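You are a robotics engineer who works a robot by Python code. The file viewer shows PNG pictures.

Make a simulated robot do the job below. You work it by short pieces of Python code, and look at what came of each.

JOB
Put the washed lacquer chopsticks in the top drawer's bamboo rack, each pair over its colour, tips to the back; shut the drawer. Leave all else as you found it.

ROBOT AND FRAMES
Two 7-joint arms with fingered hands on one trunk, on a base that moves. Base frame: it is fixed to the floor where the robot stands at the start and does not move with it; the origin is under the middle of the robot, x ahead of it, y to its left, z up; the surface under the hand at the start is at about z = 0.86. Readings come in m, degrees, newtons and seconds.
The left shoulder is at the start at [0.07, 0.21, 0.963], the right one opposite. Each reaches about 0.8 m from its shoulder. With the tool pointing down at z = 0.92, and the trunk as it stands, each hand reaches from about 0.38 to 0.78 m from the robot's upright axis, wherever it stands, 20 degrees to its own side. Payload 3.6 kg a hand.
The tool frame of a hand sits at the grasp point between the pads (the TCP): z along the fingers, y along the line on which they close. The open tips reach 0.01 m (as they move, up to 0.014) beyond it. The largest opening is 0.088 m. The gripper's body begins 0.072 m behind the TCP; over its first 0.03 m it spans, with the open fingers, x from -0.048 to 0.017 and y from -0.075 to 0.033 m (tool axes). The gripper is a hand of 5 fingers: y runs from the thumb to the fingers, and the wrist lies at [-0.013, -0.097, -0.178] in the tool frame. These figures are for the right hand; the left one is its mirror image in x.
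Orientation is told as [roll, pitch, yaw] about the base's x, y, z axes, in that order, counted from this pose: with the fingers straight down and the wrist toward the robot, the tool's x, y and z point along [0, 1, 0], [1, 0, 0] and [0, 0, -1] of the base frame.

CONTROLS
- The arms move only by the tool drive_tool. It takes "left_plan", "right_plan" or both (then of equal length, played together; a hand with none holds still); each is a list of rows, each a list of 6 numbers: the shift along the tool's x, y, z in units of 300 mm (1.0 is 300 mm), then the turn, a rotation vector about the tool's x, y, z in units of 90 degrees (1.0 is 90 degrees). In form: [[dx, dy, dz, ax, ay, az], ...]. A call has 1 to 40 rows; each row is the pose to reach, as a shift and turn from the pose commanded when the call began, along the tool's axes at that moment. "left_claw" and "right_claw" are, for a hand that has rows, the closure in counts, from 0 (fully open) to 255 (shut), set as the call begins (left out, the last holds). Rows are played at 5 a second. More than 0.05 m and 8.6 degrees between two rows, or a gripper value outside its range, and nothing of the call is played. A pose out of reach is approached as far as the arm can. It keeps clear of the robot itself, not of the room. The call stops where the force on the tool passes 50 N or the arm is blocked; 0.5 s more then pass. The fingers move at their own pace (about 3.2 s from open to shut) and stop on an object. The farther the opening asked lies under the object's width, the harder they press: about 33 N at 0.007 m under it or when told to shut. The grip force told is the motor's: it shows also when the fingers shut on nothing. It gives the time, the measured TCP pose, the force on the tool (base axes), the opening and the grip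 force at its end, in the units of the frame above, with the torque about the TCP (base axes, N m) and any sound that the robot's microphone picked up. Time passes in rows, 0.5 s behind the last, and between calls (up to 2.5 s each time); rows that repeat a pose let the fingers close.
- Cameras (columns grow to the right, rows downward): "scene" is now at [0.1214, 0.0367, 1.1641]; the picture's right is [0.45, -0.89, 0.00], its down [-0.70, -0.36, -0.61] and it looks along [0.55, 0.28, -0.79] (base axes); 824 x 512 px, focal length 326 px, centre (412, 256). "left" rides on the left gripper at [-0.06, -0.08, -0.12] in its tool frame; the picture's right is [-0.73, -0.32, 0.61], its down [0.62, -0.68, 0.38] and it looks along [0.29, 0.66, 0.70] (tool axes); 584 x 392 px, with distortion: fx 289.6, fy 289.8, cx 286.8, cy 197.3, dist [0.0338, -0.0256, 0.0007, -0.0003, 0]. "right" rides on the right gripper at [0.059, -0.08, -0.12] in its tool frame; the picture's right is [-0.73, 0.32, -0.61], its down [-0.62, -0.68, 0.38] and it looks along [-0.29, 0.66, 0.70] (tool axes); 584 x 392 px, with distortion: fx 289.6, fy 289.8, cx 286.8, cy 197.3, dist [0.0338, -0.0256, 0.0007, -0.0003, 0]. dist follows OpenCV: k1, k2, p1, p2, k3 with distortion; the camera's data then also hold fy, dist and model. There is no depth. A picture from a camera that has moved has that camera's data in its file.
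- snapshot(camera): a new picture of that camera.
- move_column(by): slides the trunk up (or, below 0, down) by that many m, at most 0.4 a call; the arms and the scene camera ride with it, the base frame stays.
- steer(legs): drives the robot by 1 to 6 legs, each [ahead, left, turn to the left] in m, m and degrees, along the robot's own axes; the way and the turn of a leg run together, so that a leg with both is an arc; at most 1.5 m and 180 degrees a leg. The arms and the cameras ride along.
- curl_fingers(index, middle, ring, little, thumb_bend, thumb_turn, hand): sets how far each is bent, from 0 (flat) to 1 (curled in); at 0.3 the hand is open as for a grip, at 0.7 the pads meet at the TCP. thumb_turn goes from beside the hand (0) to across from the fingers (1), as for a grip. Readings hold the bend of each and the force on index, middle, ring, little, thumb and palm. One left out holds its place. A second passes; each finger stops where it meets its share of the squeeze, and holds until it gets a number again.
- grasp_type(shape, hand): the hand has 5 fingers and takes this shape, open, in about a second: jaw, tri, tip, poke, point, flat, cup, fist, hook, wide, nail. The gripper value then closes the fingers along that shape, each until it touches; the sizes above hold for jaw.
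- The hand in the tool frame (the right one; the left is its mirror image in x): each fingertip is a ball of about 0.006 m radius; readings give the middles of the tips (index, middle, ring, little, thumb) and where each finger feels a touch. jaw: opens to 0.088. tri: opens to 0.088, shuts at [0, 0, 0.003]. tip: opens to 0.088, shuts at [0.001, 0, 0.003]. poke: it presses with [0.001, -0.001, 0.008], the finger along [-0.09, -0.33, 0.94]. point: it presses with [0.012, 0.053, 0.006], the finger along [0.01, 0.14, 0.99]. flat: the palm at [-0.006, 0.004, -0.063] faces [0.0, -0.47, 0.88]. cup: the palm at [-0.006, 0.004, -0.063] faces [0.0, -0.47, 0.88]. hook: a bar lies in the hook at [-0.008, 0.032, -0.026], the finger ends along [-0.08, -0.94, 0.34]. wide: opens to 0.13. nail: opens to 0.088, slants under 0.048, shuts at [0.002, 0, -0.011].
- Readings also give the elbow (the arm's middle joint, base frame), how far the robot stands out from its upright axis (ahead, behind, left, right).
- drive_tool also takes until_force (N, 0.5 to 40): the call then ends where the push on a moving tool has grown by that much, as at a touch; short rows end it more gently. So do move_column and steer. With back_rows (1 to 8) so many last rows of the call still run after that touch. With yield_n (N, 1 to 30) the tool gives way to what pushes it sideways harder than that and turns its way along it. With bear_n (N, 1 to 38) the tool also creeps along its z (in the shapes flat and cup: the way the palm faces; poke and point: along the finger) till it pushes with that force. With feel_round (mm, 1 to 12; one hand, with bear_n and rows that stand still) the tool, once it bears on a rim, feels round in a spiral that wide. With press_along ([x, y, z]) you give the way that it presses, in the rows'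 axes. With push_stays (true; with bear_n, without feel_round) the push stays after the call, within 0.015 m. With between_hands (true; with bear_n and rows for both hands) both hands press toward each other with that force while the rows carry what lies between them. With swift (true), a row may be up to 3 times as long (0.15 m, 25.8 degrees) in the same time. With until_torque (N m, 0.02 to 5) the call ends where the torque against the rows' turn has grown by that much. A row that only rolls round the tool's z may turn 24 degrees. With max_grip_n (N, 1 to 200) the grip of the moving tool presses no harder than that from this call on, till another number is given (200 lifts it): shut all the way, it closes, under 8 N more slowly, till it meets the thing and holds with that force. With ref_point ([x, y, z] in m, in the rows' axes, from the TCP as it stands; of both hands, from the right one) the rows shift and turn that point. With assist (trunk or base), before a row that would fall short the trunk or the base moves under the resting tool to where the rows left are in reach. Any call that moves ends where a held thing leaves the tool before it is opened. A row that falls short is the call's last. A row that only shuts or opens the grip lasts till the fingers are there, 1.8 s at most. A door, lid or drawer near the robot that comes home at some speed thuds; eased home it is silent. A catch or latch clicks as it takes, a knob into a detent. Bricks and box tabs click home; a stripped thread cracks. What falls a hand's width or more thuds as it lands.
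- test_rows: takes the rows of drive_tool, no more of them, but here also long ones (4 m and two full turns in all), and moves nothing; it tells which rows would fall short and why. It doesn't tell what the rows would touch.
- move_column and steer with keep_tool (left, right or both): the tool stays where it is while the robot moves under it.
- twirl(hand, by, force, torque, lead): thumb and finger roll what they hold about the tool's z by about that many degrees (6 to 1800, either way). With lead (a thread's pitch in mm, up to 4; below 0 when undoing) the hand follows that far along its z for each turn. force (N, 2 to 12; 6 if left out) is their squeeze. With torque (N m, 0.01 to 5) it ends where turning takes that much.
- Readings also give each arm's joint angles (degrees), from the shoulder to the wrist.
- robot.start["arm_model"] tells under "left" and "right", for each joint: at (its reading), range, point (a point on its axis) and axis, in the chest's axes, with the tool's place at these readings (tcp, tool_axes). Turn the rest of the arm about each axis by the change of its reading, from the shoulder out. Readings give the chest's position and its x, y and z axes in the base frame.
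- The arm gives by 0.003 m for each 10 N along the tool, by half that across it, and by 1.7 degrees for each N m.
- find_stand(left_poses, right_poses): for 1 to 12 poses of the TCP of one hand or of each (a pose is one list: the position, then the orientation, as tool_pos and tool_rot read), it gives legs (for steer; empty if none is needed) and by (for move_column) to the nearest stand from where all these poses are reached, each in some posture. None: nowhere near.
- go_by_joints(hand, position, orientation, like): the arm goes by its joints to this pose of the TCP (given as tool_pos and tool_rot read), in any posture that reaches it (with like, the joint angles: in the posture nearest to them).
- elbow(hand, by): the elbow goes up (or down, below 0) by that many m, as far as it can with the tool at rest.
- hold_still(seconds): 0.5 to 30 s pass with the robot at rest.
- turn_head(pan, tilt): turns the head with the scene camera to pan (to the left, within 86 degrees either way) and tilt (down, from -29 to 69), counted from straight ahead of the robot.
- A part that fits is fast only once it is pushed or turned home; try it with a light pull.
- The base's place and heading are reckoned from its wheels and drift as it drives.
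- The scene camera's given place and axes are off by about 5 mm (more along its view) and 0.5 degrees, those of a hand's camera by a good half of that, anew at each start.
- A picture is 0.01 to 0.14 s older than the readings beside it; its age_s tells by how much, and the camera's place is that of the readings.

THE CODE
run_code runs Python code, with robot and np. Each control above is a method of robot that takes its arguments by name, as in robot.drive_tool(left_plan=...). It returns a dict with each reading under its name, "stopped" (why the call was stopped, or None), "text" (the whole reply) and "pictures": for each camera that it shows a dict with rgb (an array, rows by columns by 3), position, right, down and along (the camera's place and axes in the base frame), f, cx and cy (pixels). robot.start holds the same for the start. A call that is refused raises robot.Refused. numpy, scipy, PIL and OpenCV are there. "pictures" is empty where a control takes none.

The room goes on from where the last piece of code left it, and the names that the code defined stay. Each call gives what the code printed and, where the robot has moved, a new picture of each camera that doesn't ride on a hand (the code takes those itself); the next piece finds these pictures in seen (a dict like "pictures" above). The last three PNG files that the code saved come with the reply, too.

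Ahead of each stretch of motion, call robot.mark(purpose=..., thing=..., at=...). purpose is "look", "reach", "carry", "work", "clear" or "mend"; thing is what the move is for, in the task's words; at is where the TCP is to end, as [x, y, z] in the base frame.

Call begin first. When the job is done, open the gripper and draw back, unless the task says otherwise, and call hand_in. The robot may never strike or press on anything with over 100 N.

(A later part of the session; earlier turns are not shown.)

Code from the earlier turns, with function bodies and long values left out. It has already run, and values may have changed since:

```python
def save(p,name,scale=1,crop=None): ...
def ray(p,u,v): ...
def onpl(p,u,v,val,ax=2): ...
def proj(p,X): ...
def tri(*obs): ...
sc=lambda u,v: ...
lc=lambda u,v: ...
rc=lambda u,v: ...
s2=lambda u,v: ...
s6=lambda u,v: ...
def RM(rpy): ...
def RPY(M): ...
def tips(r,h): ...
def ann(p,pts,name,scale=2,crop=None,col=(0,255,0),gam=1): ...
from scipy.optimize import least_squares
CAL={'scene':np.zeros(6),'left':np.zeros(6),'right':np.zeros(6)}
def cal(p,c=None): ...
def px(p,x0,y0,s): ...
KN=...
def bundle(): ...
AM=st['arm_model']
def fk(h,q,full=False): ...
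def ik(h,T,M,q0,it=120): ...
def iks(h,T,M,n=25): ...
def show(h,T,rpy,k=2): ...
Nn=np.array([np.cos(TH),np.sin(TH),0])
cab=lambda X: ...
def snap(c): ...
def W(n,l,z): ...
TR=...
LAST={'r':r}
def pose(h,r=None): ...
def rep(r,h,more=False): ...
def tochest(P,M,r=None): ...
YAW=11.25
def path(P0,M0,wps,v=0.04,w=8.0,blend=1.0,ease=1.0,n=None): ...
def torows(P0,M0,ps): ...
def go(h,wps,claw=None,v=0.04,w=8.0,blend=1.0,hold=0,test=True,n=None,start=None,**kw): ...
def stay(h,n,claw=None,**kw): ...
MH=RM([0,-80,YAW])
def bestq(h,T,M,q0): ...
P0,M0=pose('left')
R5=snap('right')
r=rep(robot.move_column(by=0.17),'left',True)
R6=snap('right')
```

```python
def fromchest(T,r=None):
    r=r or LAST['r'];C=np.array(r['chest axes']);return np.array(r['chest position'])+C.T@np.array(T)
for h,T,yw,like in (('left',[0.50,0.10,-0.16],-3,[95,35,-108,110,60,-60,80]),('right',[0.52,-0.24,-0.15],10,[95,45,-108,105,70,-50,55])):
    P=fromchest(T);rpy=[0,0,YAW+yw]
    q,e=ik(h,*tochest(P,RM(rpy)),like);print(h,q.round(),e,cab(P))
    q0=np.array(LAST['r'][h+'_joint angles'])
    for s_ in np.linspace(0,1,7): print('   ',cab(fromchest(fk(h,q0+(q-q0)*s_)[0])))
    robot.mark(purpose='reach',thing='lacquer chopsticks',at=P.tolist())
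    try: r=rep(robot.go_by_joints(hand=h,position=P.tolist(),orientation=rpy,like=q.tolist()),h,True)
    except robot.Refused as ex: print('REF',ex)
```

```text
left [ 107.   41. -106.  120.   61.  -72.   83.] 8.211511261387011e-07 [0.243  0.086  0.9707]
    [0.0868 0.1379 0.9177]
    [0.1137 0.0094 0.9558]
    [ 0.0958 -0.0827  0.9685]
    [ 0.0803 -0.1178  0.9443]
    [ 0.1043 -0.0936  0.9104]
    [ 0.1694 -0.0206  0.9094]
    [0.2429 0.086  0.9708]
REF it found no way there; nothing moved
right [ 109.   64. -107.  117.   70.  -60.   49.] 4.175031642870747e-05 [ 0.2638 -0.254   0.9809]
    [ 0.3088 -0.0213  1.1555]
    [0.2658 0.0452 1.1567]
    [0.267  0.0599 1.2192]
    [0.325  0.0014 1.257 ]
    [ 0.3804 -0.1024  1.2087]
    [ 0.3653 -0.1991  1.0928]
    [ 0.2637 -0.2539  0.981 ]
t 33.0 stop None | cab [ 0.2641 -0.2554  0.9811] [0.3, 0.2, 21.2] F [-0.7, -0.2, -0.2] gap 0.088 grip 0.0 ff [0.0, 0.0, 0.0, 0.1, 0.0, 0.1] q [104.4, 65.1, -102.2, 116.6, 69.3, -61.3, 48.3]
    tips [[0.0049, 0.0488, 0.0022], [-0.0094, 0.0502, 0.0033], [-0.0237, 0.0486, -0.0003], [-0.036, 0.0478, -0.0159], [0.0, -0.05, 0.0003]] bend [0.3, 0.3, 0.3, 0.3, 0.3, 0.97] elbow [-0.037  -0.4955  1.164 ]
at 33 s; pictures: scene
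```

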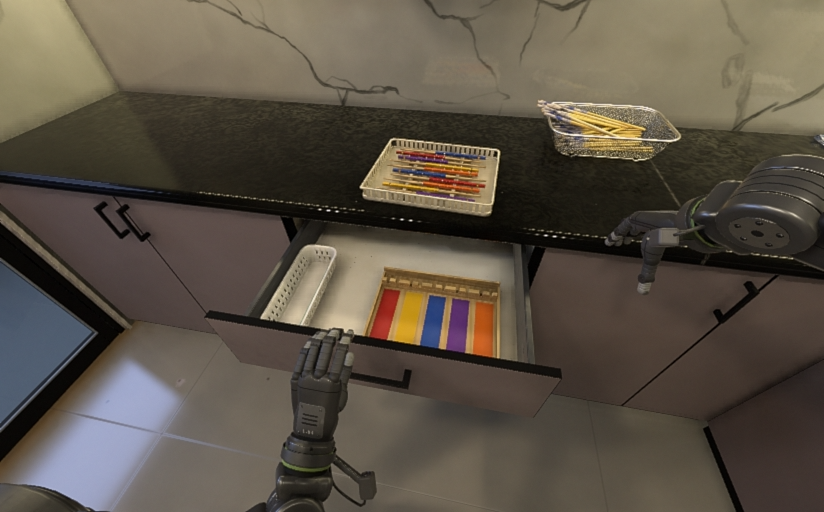

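```python
h='left';P0,M0=pose(h);q0=np.array(LAST['r'][h+'_joint angles']);q1=np.array([107,41,-106,120,61,-72,83.])
for s_ in np.linspace(0,1,7): print(RPY(fk(h,q0+(q1-q0)*s_)[1]).round())
Pe=fromchest([0.50,0.10,-0.17])
for ymid in (0,-20,-35):
    wps=[(fromchest([0.44,0.12,-0.19]),RM([0,-40,YAW+ymid])),(Pe,RM([0,0,YAW-3]))]
    ps=path(P0,M0,wps);qq=q0;out=[]
    for p,m in ps:
        qq,e=ik(h,*tochest(p,m),qq);out.append(np.r_[qq.round(),round(e,3)])
    print(ymid,len(ps));print(np.array(out)[::2],out[-1])
    ps2=ps+[(fromchest([0.71,0.03,-0.25]),RM([0,0,YAW-3])),(fromchest([0.29,0.0,-0.25]),RM([0,0,YAW-60])),(fromchest([0.265,-0.08,-0.44]),RM([0,0,YAW-90]))]
    print(robot.test_rows(left_plan=torows(P0,M0,ps2))['text'].split('\n')[0])
```

```text
[ -4. -80.   3.]
[-59. -78.  22.]
[-46. -70. -23.]
[-34. -49. -52.]
[-28. -21. -55.]
[-15.  -0. -37.]
[ 0. -1. -3.]
0 13
[[ -33.      33.     -32.     133.      61.      50.     -63.       0.   ]
 [ -33.      21.     -24.     141.      88.      31.     -92.       0.   ]
 [ -22.      10.     -23.     144.     138.      39.    -145.       0.011]
 [  -7.      -4.     -19.     144.     159.      66.    -172.       0.008]
 [   4.      -5.     -18.     139.     163.      81.    -172.       0.033]
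 [   8.      -9.     -16.     128.     164.      81.    -172.       0.093]
 [  11.     -11.     -15.     122.     164.      81.    -172.       0.12 ]] [  11.    -11.    -15.    122.    164.     81.   -172.      0.12]
left hand would fall short: row 4, 5, 6, 7, 8, 9, 10, 11, 12, 13, 14, 15, 16 (row 4: joint 4 at its end (1 is at the shoulder); short by 0.005 m and 2.0 degrees; another posture of the arm reaches the last pose; with assist the robot looks for a place from which the rows are in reach)
-20 13
[[ -33.      34.     -31.     133.      61.      50.     -63.       0.   ]
 [ -33.      28.     -22.     142.      92.      28.     -89.       0.   ]
 [ -19.      29.     -18.     144.     156.      32.    -140.       0.014]
 [ 107.      52.    -139.     144.     164.      69.     -65.       0.009]
 [ 128.      40.    -147.     141.     164.      61.     -41.       0.083]
 [ 111.      45.    -147.     133.     164.      56.     -44.       0.15 ]
 [ 119.      37.    -147.     105.     164.       6.     -22.       0.183]] [ 119.      37.    -147.     105.     164.       6.     -22.       0.183]
left hand would fall short: row 4, 5, 6, 7, 8, 9, 10, 11, 12, 13, 14, 15, 16 (row 4: joint 4 at its end (1 is at the shoulder); short by 0.008 m and 4.0 degrees; another posture of the arm reaches the last pose; with assist the robot looks for a place from which the rows are in reach)
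-35 15
[[ -33.      34.     -32.     133.      60.      50.     -62.       0.   ]
 [ -33.      35.     -23.     140.      83.      30.     -76.       0.   ]
 [ -21.      46.     -21.     144.     136.      27.    -111.       0.004]
 [  17.      68.     -46.     143.     164.      35.    -107.       0.   ]
 [ 124.      50.    -147.     142.     164.      51.     -57.       0.006]
 [ 115.      51.    -147.     137.     164.      52.     -54.       0.076]
 [ 113.      49.    -147.     130.     164.      46.     -46.       0.149]
 [ 119.      36.    -147.     104.     164.       6.     -22.       0.183]] [ 119.      36.    -147.     104.     164.       6.     -22.       0.183]
left hand would fall short: row 5, 6, 7, 8, 9, 10, 11, 12, 13, 14, 15, 16, 17, 18 (row 5: joint 4 at its end (1 is at the shoulder); short by 0.013 m and 7.0 degrees; another posture of the arm reaches the last pose; with assist the robot looks for a place from which the rows are in reach)
at 33 s; pictures: scene
```

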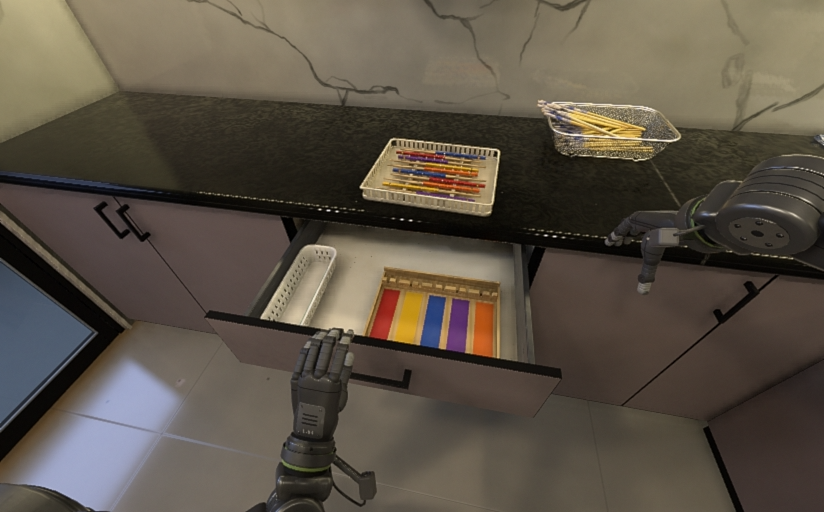

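```python
c=[]
for T in ([0.5,0.05,-0.16],[0.52,0.0,-0.16],[0.52,0.08,-0.16],[0.56,0.05,-0.16]):
  for pt in (0,-10,-20):
    for yw in (-3,-15,-30):
      for like in ([50,25,-60,105,70,-60,45],[75,30,-85,105,70,-60,60],[95,30,-100,105,70,-60,70]):
        q,e=ik(h,np.array(T),RM([0,pt,yw]),like)
        if e>1e-3 or abs(q[5])>74: continue
        tr=np.array([fk(h,q0+(q-q0)*s_)[0] for s_ in np.linspace(0,1,11)]);d=tr[-1]-tr[0];d/=np.linalg.norm(d)
        dev=np.linalg.norm(np.cross(tr-tr[0],d),axis=1).max();sink=tr[0,2]-tr[:,2].min()
        if dev<0.17 and sink<0.03: c.append((abs(pt)+abs(yw)*.7+dev*100,T,pt,yw,q,dev,sink))
c.sort(key=lambda a:a[0])
for _,T,pt,yw,q,dev,sink in c[:14]:
    print(T,pt,yw,q.round(),round(dev,3),round(sink,3))
    P=fromchest(T)
    robot.mark(purpose='reach',thing='lacquer chopsticks',at=P.tolist())
    try: r=rep(robot.go_by_joints(hand=h,position=P.tolist(),orientation=[0,pt,YAW+yw],like=q.tolist()),h,True);break
    except robot.Refused as ex: print('REF',ex)
```

```text
[0.52, 0.0, -0.16] 0 -30 [ 89.  30. -86. 107.  62. -69.  51.] 0.166 0.0
t 36.6 stop None | cab [ 0.2637 -0.0158  0.9755] [0.2, 0.2, -18.5] F [-0.3, -0.2, 0.3] gap 0.0371 grip 0.1 ff [0.0, 0.1, 0.1, 0.0, 0.1, 0.0] q [92.4, 29.7, -88.8, 107.3, 63.9, -67.6, 53.1]
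    tips [[-0.0051, 0.0236, 0.0023], [0.0104, 0.0236, 0.0033], [0.0234, 0.0235, 0.0], [0.0356, 0.0265, -0.0092], [0.0001, -0.0246, 0.0022]] bend [0.53, 0.54, 0.54, 0.53, 0.51, 1.0] elbow [0.0928 0.3231 1.1425]
at 37 s; pictures: scene
```

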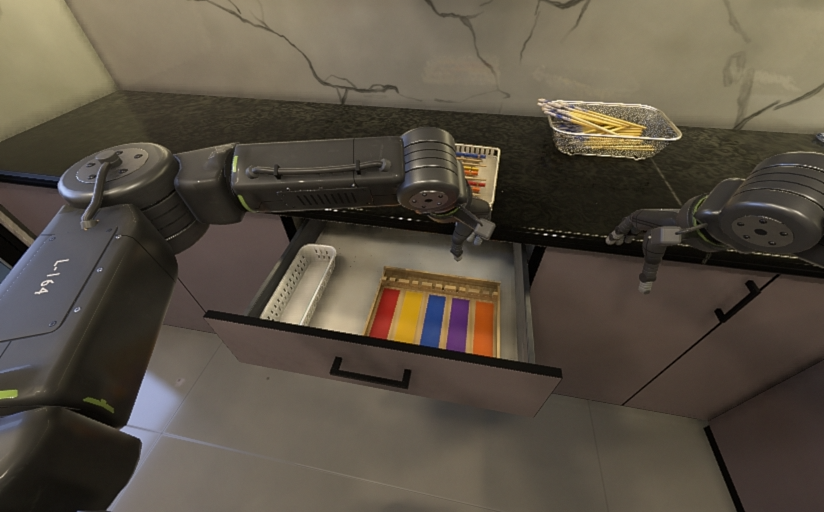

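```python
robot.mark(purpose='reach',thing='lacquer chopsticks',at=W(0.538,0.06,0.975).tolist())
r=rep(robot.steer(legs=[[0.274,0.075,-0.2]]),'left');print(r['robot x, y, heading'],cab(r['chest position']))
r=rep(robot.turn_head(pan=0,tilt=62),'left')
r=rep(robot.grasp_type(shape='tri',hand='left'),'left',True)
S5=snap('scene');L5=snap('left');R7=snap('right')
ann(S5,[],'s.png',3,(220,60,640,480));ann(L5,[],'l.png',2.5);ann(R7,[],'r.png',2.5);
```

```text
t 39.2 stop None | cab [0.5297 0.0566 0.9714] [0.1, 0.3, -18.9] F [0.5, -0.7, 0.3] gap 0.0371 grip 0.1 ff [0.1, 0.0, 0.0, 0.1, 0.0, 0.0] q [91.8, 29.6, -88.7, 107.4, 63.3, -67.7, 53.1]
[-0.0034, 0.0566, 11.3] [0.0127 0.058  1.1343]
t 40.4 stop None | cab [0.5276 0.0568 0.9737] [0.1, 0.2, -18.9] F [1.0, -0.3, -0.4] gap 0.0371 grip 0.1 ff [0.0, 0.0, 0.0, 0.1, 0.0, 0.1] q [91.8, 29.7, -88.7, 107.5, 63.3, -67.7, 53.1]
t 41.3 stop None | cab [0.5275 0.0568 0.9737] [0.1, 0.2, -18.9] F [0.6, -1.2, 0.8] gap 0.0816 grip 0.0 ff [0.1, 0.0, 0.0, 0.0, 0.0, 0.0] q [91.8, 29.7, -88.7, 107.5, 63.3, -67.7, 53.1]
    tips [[-0.0075, 0.0496, 0.0029], [0.007, 0.0489, 0.0032], [0.0215, -0.0061, -0.0443], [0.0308, -0.0072, -0.047], [0.0006, -0.051, -0.0002]] bend [0.3, 0.31, 0.93, 0.93, 0.35, 0.98] elbow [0.3581 0.3945 1.1468]
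at 43 s; pictures: scene, s.png, l.png, r.png
```

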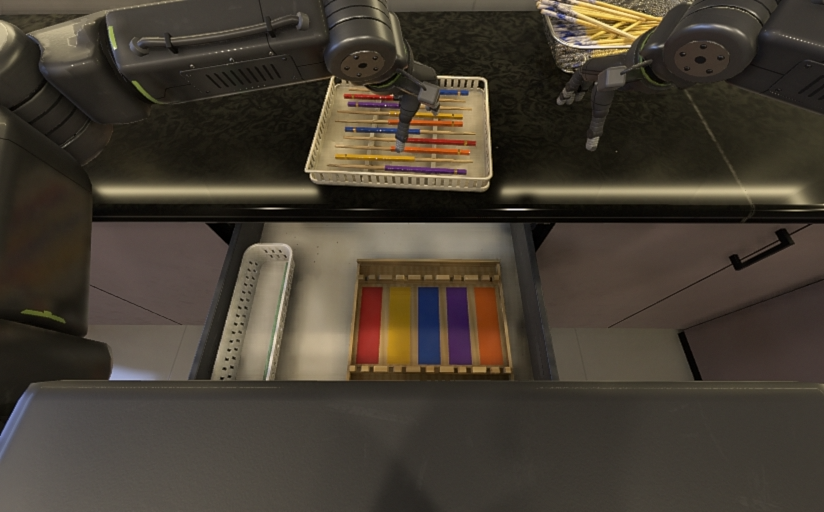

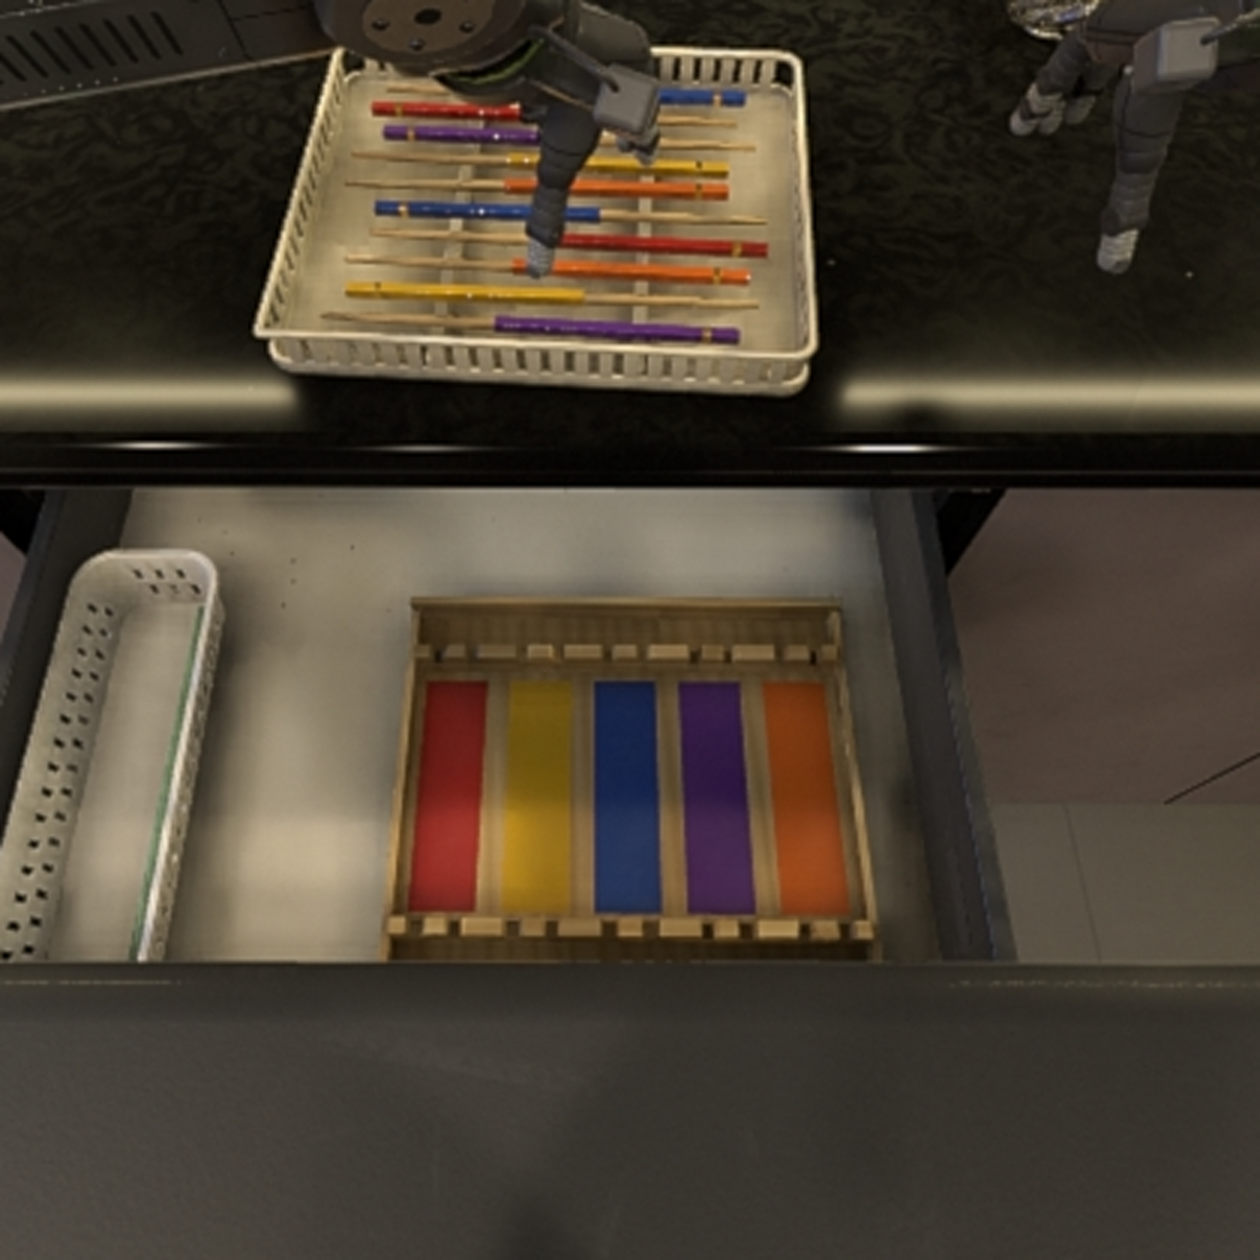

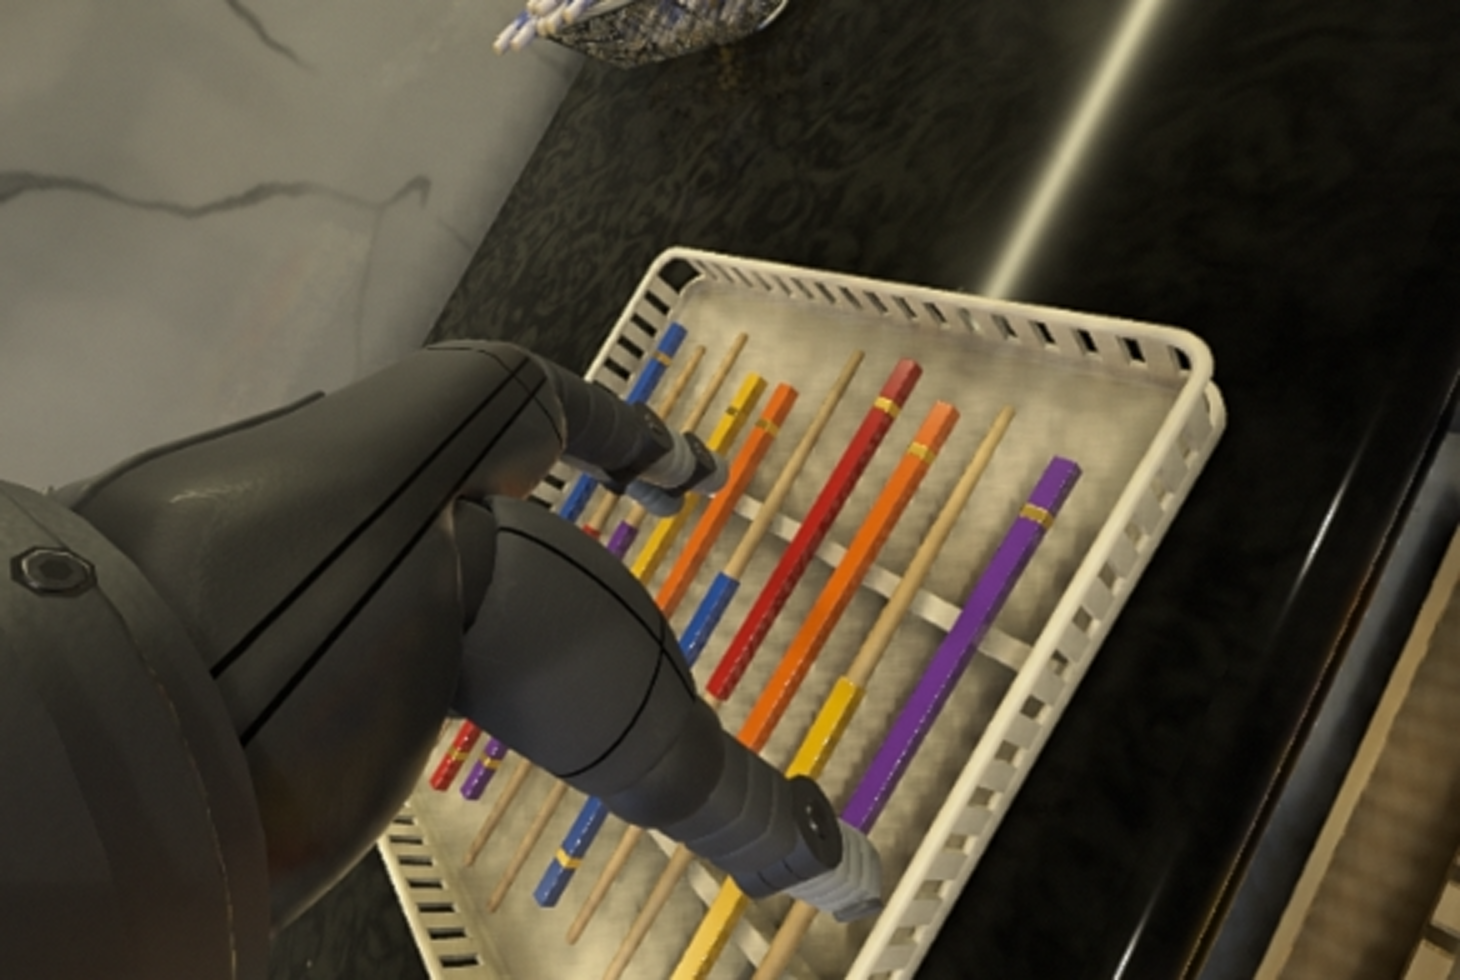

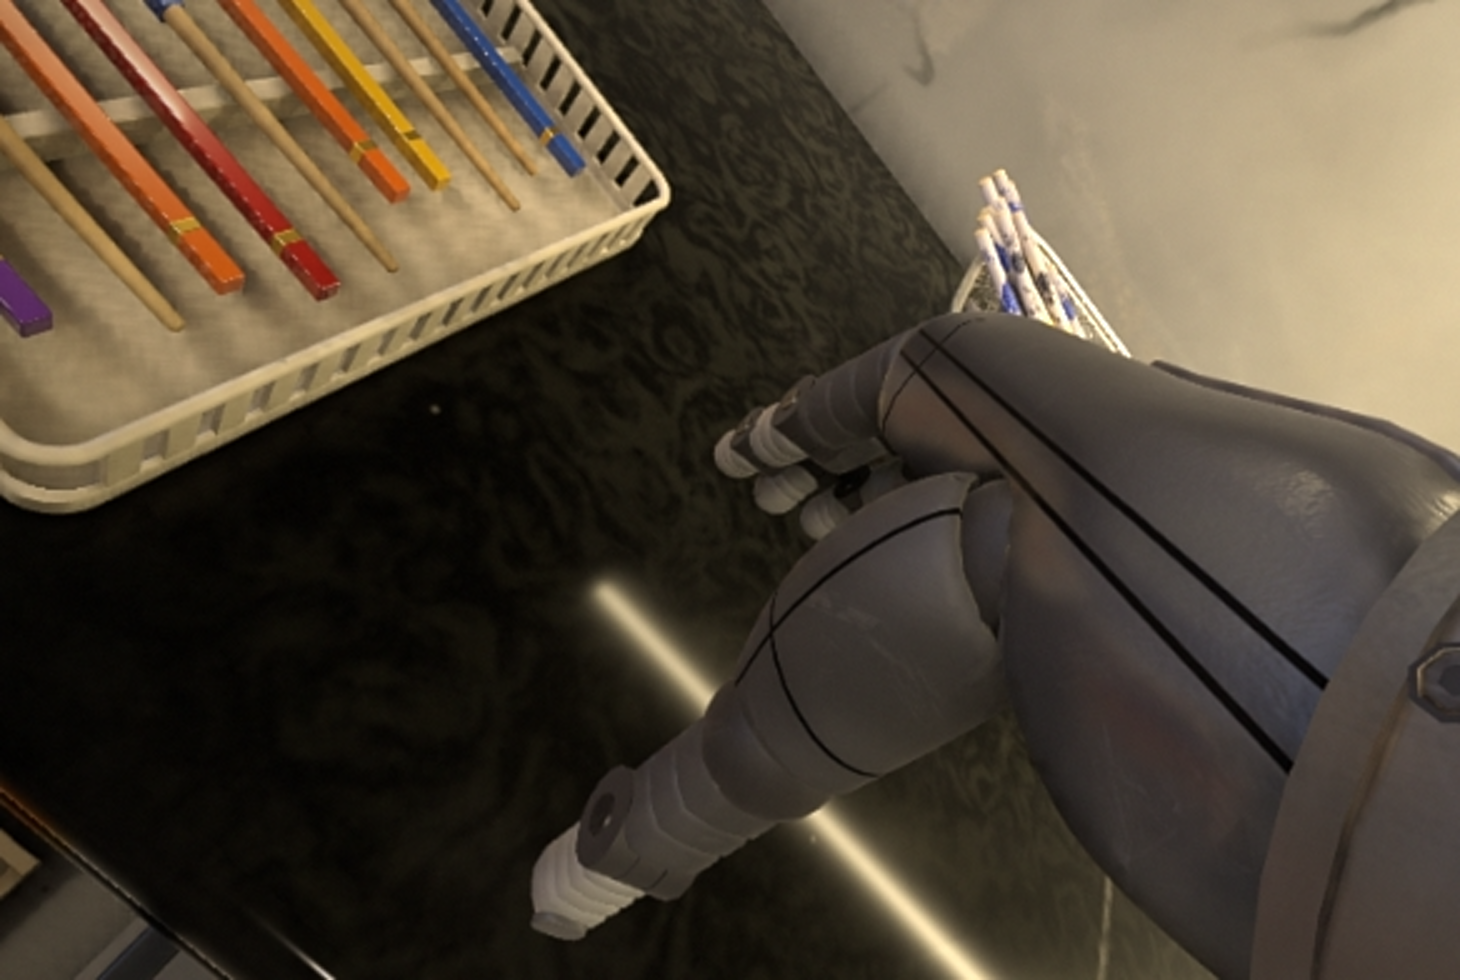

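```python
def snapavg(c,n=4):
    ps=[snap(c) for _ in range(n)];p=ps[-1]
    p['rgb']=np.mean([q['rgb'].astype(float) for q in ps],0).round().astype(np.uint8);return p
S5=snapavg('scene');L5=snapavg('left');R7=snapavg('right');print(S5['r']['clock'],S5['position'],L5['position'],R7['position'],S5['r']['left_tool_pos'],LAST['r']['left_tool_pos'])
ann(S5,[],'s.png',8,(300,70,500,200));ann(S5,[],'s2.png',9,(340,250,520,385),gam=.75);ann(L5,[],'l.png',6,(240,110,460,340));
```

```text
Traceback (most recent call last):
  File "code24", line 5, in <module>
    S5=snapavg('scene');L5=snapavg('left');R7=snapavg('right');print(S5['r']['clock'],S5['position'],L5['position'],R7['position'],S5['r']['left_tool_pos'],LAST['r']['left_tool_pos'])
                                                                     ~~~~~~~^^^^^^^^^
KeyError: 'clock'
at 49 s; pictures: none, as the robot has not moved
```

```python
print(S5['r'],S5['position'],L5['position'],R7['position'],LAST['r']['left_tool_pos'])
ann(S5,[],'s.png',8,(300,70,500,200));ann(S5,[],'s2.png',9,(340,250,520,385),gam=.75);ann(L5,[],'l.png',5,(240,110,460,340));
```

```text
{'stopped': None, 'text': 'taken', 'taken': ''} [0.1134 0.082  1.3226] [0.4102 0.1287 1.0936] [ 0.4581 -0.049   1.1009] [0.5063, 0.1586, 0.9737]
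at 49 s; pictures: s.png, s2.png, l.png
```

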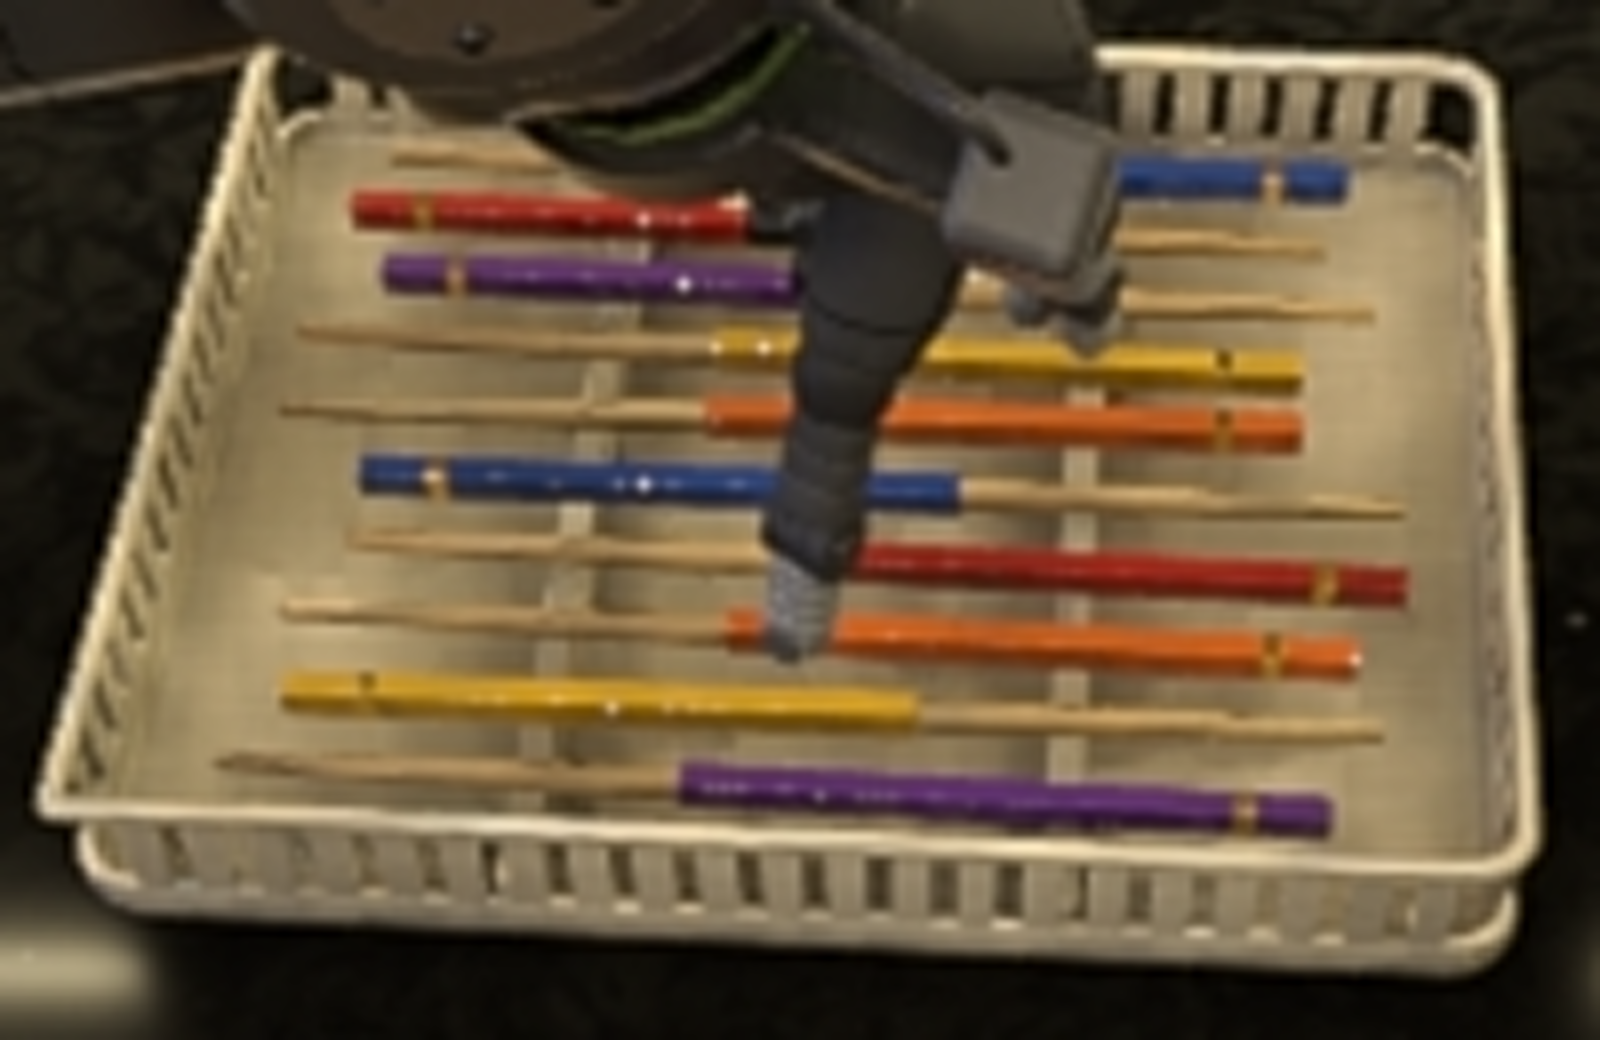

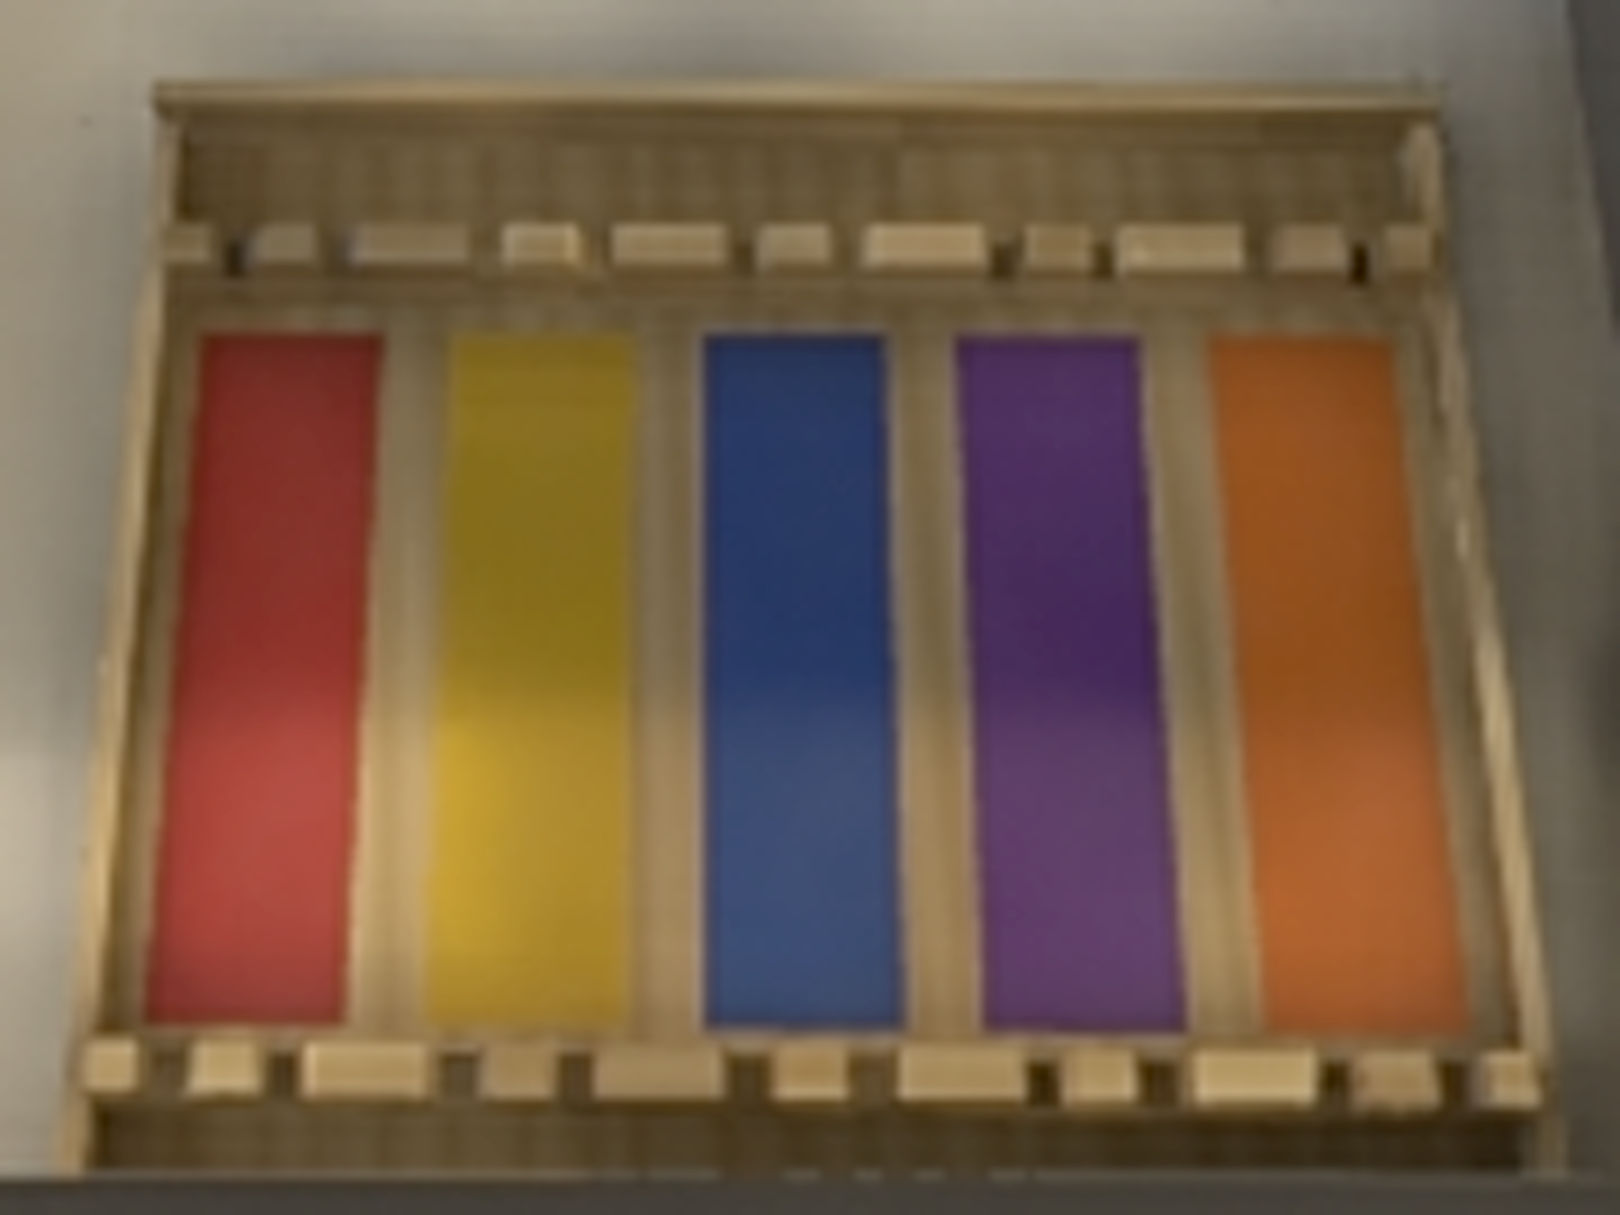

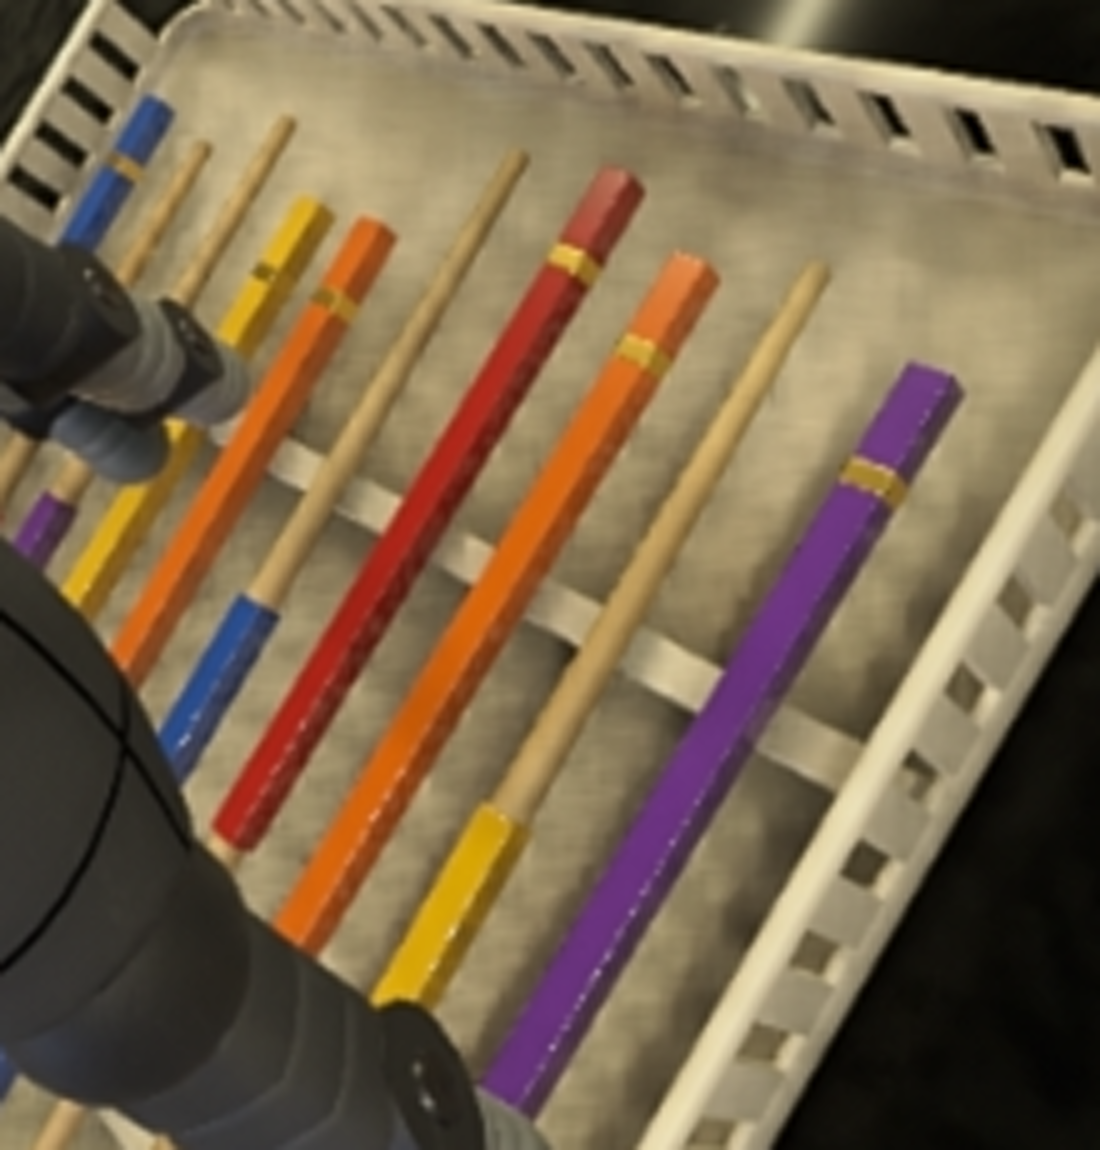

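```python
a=px(S5,300,70,8);b=px(L5,240,110,5);b2=px(L5,0,0,2.5);c=px(R7,0,0,2.5);a3=px(S5,220,60,3)
sR=[(1347,183),(1325,253),(1375,317),(1301,371),(1302,431),(1406,511),(1408,587),(1360,659),(1384,733),(1333,817)]
sL=[(392,157),(353,208),(384,273),(298,333),(280,409),(360,474),(347,539),(281,609),(281,690),(217,762)]
lR=[(158,106),(203,146),(288,120),(317,207),(378,228),(519,155),(624,181),(698,267),(820,266),(937,378)]
rR=[(574,167),(533,171),(515,206),(440,181),(399,193),(393,267),(326,289),(230,283),(177,324),(35,324)]
lL={1:(439,785),2:(469,793),3:(469,865),4:(493,909),5:(544,899),6:(572,941)}
n1=len(TR)
TR+=[[a(*sR[i]),b(*lR[i]),c(*rR[i])] for i in range(10)]+[[a(*sL[i]),b2(*lL[i])] for i in lL]+[[a(960,493),b(258,607)],[a(918,711),b(505,817)]]
tl=tips(LAST['r'],'left');trr=tips(LAST['r'],'right')
KN+=[(tl[4],a(797,630),1.5),(trr[0],a3(1022,122),1.5),(trr[4],a3(1116,256),1.5),(tl[0],b(210,383),2),(tl[1],b(128,440),2)]
# rack seen from the earlier stand, at two heights
r5=px(R5,0,0,2);r6=px(R6,0,0,2)
n2=len(TR)
TR+=[[r5(*p),r6(*q)] for p,q in [((73,338),(68,431)),((136,384),(117,463)),((243,455),(199,515)),((296,493),(240,542)),((318,506),(259,552)),((366,540),(299,578)),((22,692),(33,696)),((104,731),(90,724)),((132,747),(112,738)),((204,781),(166,764))]]
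X,s=bundle();print(cab(X[n1:]));print(s.fun[-2*len(KN):].reshape(-1,2).T)
for o in range(n1,len(TR)): print([ (proj(cal(p),X[o])[0]-[u,v]).round(1).tolist() for p,u,v in TR[o]])
```

```text
scene [ 0.0006  0.0051 -0.0003] [-0.2106 -0.7508  0.1417]
left [-0.0003 -0.0022 -0.003 ] [ 0.0945 -0.4907  0.0173]
right [0.0032 0.0024 0.0041] [-0.1082  0.1965 -0.1219]
rms 0.45990655583020434 max 1.988006465983574
[[ 0.7277 -0.0492  0.8847]
 [ 0.7073 -0.0424  0.8814]
 [ 0.6828 -0.0528  0.8818]
 [ 0.6588 -0.0332  0.8833]
 [ 0.6391 -0.0318  0.883 ]
 [ 0.6145 -0.0542  0.8815]
 [ 0.5876 -0.0521  0.8828]
 [ 0.5651 -0.0389  0.8824]
 [ 0.5448 -0.0436  0.8816]
 [ 0.5188 -0.0296  0.8821]
 [ 0.7325  0.2072  0.8775]
 [ 0.7092  0.1971  0.8767]
 [ 0.6842  0.2161  0.8775]
 [ 0.6581  0.2179  0.8767]
 [ 0.6328  0.1952  0.8787]
 [ 0.6108  0.196   0.8781]
 [ 0.6193  0.0503  0.8834]
 [ 0.5505  0.0607  0.8832]
 [ 0.3902  0.1728  0.6866]
 [ 0.3906  0.1319  0.6811]
 [ 0.3881  0.0564  0.6875]
 [ 0.3872  0.0154  0.6857]
 [ 0.3901 -0.0023  0.6801]
 [ 0.3912 -0.0452  0.6731]
 [ 0.2341  0.0557  0.72  ]
 [ 0.2347  0.0162  0.7035]
 [ 0.2336 -0.0059  0.627 ]
 [ 0.234  -0.0512  0.6341]]
[[ 0.5513 -0.5839  0.2957  1.2627  1.3572  0.3991  0.5269  0.1451 -0.2881  0.0152 -0.1176  0.0371  0.6447 -0.4618  0.4351 -0.3457 -0.3275  0.3946]
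 [-0.1866  0.402  -0.7372 -0.2544  0.044   0.7171  0.7153  0.7249 -0.4858  0.3747 -0.1373  1.0436 -1.581  -0.7565 -0.1482 -0.948  -0.2061  1.4404]]
[[-0.1, 0.3], [0.1, 0.0], [0.2, -0.2]]
[[-0.1, -0.4], [0.2, 0.1], [-0.0, 0.0]]
[[-0.2, -0.4], [0.1, 0.0], [-0.1, 0.1]]
[[0.1, 0.6], [-0.2, -0.1], [0.0, -0.1]]
[[-0.0, 0.3], [-0.1, -0.1], [0.0, -0.0]]
[[-0.4, -0.2], [0.0, -0.1], [-0.0, 0.1]]
[[-0.4, 0.2], [-0.0, -0.2], [-0.0, 0.0]]
[[-0.6, 0.3], [-0.0, -0.3], [0.0, -0.0]]
[[-0.2, -0.3], [-0.1, -0.0], [-0.1, 0.2]]
[[-0.5, 0.3], [0.4, -0.1], [0.2, -0.3]]
[[-0.0, 0.1], [-0.1, -0.0]]
[[-0.0, -0.2], [0.1, 0.1]]
[[0.0, 0.3], [-0.2, -0.1]]
[[0.0, 0.2], [-0.1, -0.0]]
[[0.0, 0.1], [-0.1, -0.0]]
[[0.2, 0.4], [-0.2, -0.0]]
[[0.0, 0.0], [-0.0, 0.0]]
[[-0.1, -0.0], [0.0, -0.1]]
[[-0.1, -0.0], [0.1, 0.0]]
[[0.2, 0.1], [-0.3, -0.1]]
[[0.2, 0.1], [-0.2, -0.2]]
[[-0.1, -0.1], [0.1, 0.1]]
[[0.1, 0.1], [-0.1, -0.2]]
[[0.2, 0.3], [-0.2, -0.4]]
[[0.1, -0.1], [-0.1, 0.2]]
[[-0.0, 0.0], [0.0, -0.0]]
[[-0.2, 0.3], [0.2, -0.4]]
[[-0.2, 0.4], [0.2, -0.5]]
at 49 s; pictures: none, as the robot has not moved
```

```python
EXTRA=[]
def bundle(verbose=True):
    names=['scene','left','right']
    sig=np.r_[.005,.005,.008,[np.radians(.5)]*3,([.003,.003,.004]+[np.radians(.3)]*3)*2]
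    X0=np.array([tri(*[(cal(p),u,v) for p,u,v in t])[0] for t in TR])
    pics={}
    for i,t in enumerate(TR):
        for p,u,v in t: pics.setdefault(id(p),[p,[],[],[]]);pics[id(p)][1].append(i);pics[id(p)][2].append((u,v))
    def f(x):
        C={n:x[6*i:6*i+6] for i,n in enumerate(names)};k=18+6*len(pics);D=x[18:k].reshape(-1,6);X=x[k:].reshape(-1,3)
        r=[x[:18]/sig,(D/np.r_[[.0005]*3,[np.radians(.08)]*3]).ravel()]
        for d,(p,ii,uv,_) in zip(D,pics.values()): r.append(((proj(cal(p,C[p['cam']]+d),X[ii])-uv)/0.5).ravel())
        for e in EXTRA: r.append(np.ravel(e(X)))
        cc={}
        for Xi,(p,u,v),s in KN:
            if id(p) not in cc: cc[id(p)]=cal(p,C[p['cam']])
            r.append((proj(cc[id(p)],Xi)[0]-[u,v])/s)
        return np.concatenate(r)
    s=least_squares(f,np.r_[np.concatenate([CAL[n] for n in names]),np.zeros(6*len(pics)),X0.ravel()],loss='soft_l1',f_scale=2,x_scale=0.01,max_nfev=30)
    for i,n in enumerate(names): CAL[n]=s.x[6*i:6*i+6]; print(n,CAL[n][:3],np.degrees(CAL[n][3:]))
    print('rms',np.sqrt(np.mean(s.fun[18:]**2)),'max',np.abs(s.fun[18:]).max())
    return s.x[18+6*len(pics):].reshape(-1,3),s
def level(ii,sg=0.0005): return lambda X:(X[ii,2]-X[ii,2].mean())/sg
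BUT=[n1+i for i in (0,3,4,6,7,9,10,11,14)];TIP=[n1+i for i in (1,2,5,8,12,13,15)]
EXTRA+=[level(BUT),level(TIP),level(list(range(n2,n2+10))),level([0,1,2,3,4,5,10,11,12],.001),level([6,7,8,9,13,14,15,16],.001)]
X,s=bundle();print(cab(X[n1:]))
zb,zt=X[BUT,2].mean(),X[TIP,2].mean();print(zb,zt)
COL=['blue','red','purple','yellow','orange','blue','red','orange','yellow','purple'];BR=[1,0,0,1,1,0,1,1,0,1]
ac=px(cal(S5),300,70,8);ST={}
for i in range(10):
    e1=onpl(*ac(*sR[i]),zb if BR[i] else zt);e2=onpl(*ac(*sL[i]),zt if BR[i] else zb)
    ST[i]=(e1,e2) if BR[i] else (e2,e1)
def n_at(i,l): A,B=cab(ST[i][0]),cab(ST[i][1]);return A[0]+(B[0]-A[0])*(l-A[1])/(B[1]-A[1])
for i in range(10):
    B,T=ST[i];d=(T-B)/np.linalg.norm(T-B);g=cab(B+0.1*d)
    print(i,COL[i],cab(B),cab(T),round(np.linalg.norm(T-B),4),'grip',g,'gaps',[round(abs(n_at(j,g[1])-g[0]),4) for j in (i-1,i+1) if 0<=j<10])
bc=px(cal(L5),0,0,2.5);cc_=px(cal(R7),0,0,2.5)
print('rim BR',cab(tri(ac(1478,68),bc(672,252),cc_(665,200))[0]),'FR',cab(tri(ac(1515,860),bc(1200,340),cc_(35,452))[0]))
for z in (0.892,0.896): print('front rim',cab(onpl(*ac(900,842),z)),cab(onpl(*bc(975,780),z)),'back',cab(onpl(*ac(1150,55),z)))
```

```text
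scene [-0.0002  0.004  -0.001 ] [-0.3231 -0.6694  0.2219]
left [-0.0005 -0.002  -0.0032] [-0.0063 -0.4311  0.004 ]
right [0.0034 0.0024 0.0049] [-0.1908  0.1815 -0.0576]
rms 0.46995836253221174 max 2.343316354861088
[[ 0.7324 -0.0493  0.8806]
 [ 0.71   -0.0425  0.8789]
 [ 0.6857 -0.0531  0.879 ]
 [ 0.6615 -0.0331  0.8804]
 [ 0.6414 -0.0318  0.8804]
 [ 0.6165 -0.0544  0.879 ]
 [ 0.5892 -0.0523  0.8804]
 [ 0.5664 -0.039   0.8803]
 [ 0.5461 -0.0437  0.8792]
 [ 0.5197 -0.0297  0.8802]
 [ 0.728   0.2063  0.8803]
 [ 0.704   0.1958  0.8803]
 [ 0.6819  0.216   0.879 ]
 [ 0.6552  0.2172  0.879 ]
 [ 0.6307  0.1951  0.8803]
 [ 0.6096  0.1964  0.879 ]
 [ 0.6207  0.0512  0.8816]
 [ 0.5507  0.0615  0.8824]
 [ 0.3938  0.1751  0.6764]
 [ 0.3922  0.1323  0.6764]
 [ 0.3917  0.0565  0.6764]
 [ 0.3902  0.0146  0.6764]
 [ 0.3912 -0.003   0.6764]
 [ 0.39   -0.045   0.6763]
 [ 0.2343  0.0574  0.6764]
 [ 0.2348  0.0148  0.6764]
 [ 0.2337 -0.0021  0.6764]
 [ 0.234  -0.0441  0.6763]]
0.8803704124478199 0.87901593643752
0 blue [ 0.7342 -0.051   0.8804] [0.7509 0.1978 0.879 ] 0.2494 grip [0.7409 0.0487 0.8798] gaps [np.float64(0.0245)]
1 red [0.7288 0.2056 0.8804] [ 0.709  -0.0437  0.879 ] 0.2501 grip [0.7209 0.106  0.8798] gaps [np.float64(0.0238), np.float64(0.024)]
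2 purple [0.7036 0.1953 0.8804] [ 0.6848 -0.0543  0.879 ] 0.2503 grip [0.6961 0.0956 0.8798] gaps [np.float64(0.024), np.float64(0.0222)]
3 yellow [ 0.6638 -0.0342  0.8804] [0.6832 0.2153 0.879 ] 0.2502 grip [0.6716 0.0655 0.8798] gaps [np.float64(0.0222), np.float64(0.0237)]
4 orange [ 0.6427 -0.0329  0.8804] [0.6558 0.2168 0.879 ] 0.25 grip [0.6479 0.0669 0.8798] gaps [np.float64(0.0237), np.float64(0.0241)]
5 blue [0.6312 0.1944 0.8804] [ 0.6167 -0.0559  0.879 ] 0.2508 grip [0.6254 0.0946 0.8798] gaps [np.float64(0.0239), np.float64(0.0229)]
6 red [ 0.5904 -0.0538  0.8804] [0.6109 0.1958 0.879 ] 0.2505 grip [0.5986 0.0458 0.8798] gaps [np.float64(0.024), np.float64(0.0236)]
7 orange [ 0.5679 -0.0409  0.8804] [0.5883 0.209  0.879 ] 0.2507 grip [0.576  0.0588 0.8798] gaps [np.float64(0.0236), np.float64(0.0233)]
8 yellow [0.5614 0.2058 0.8804] [ 0.5466 -0.0447  0.879 ] 0.2509 grip [0.5555 0.1059 0.8798] gaps [np.float64(0.0243), np.float64(0.0235)]
9 purple [ 0.5209 -0.0311  0.8804] [0.5411 0.2183 0.879 ] 0.2502 grip [0.529  0.0686 0.8798] gaps [np.float64(0.0244)]
rim BR [ 0.7537 -0.0849  0.8945] FR [ 0.4938 -0.065   0.898 ]
front rim [0.5045 0.0641 0.892 ] [0.5001 0.0658 0.892 ] back [ 0.7699 -0.001   0.892 ]
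front rim [0.5009 0.0641 0.896 ] [0.4986 0.0654 0.896 ] back [ 0.7639 -0.0004  0.896 ]
at 49 s; pictures: none, as the robot has not moved
```

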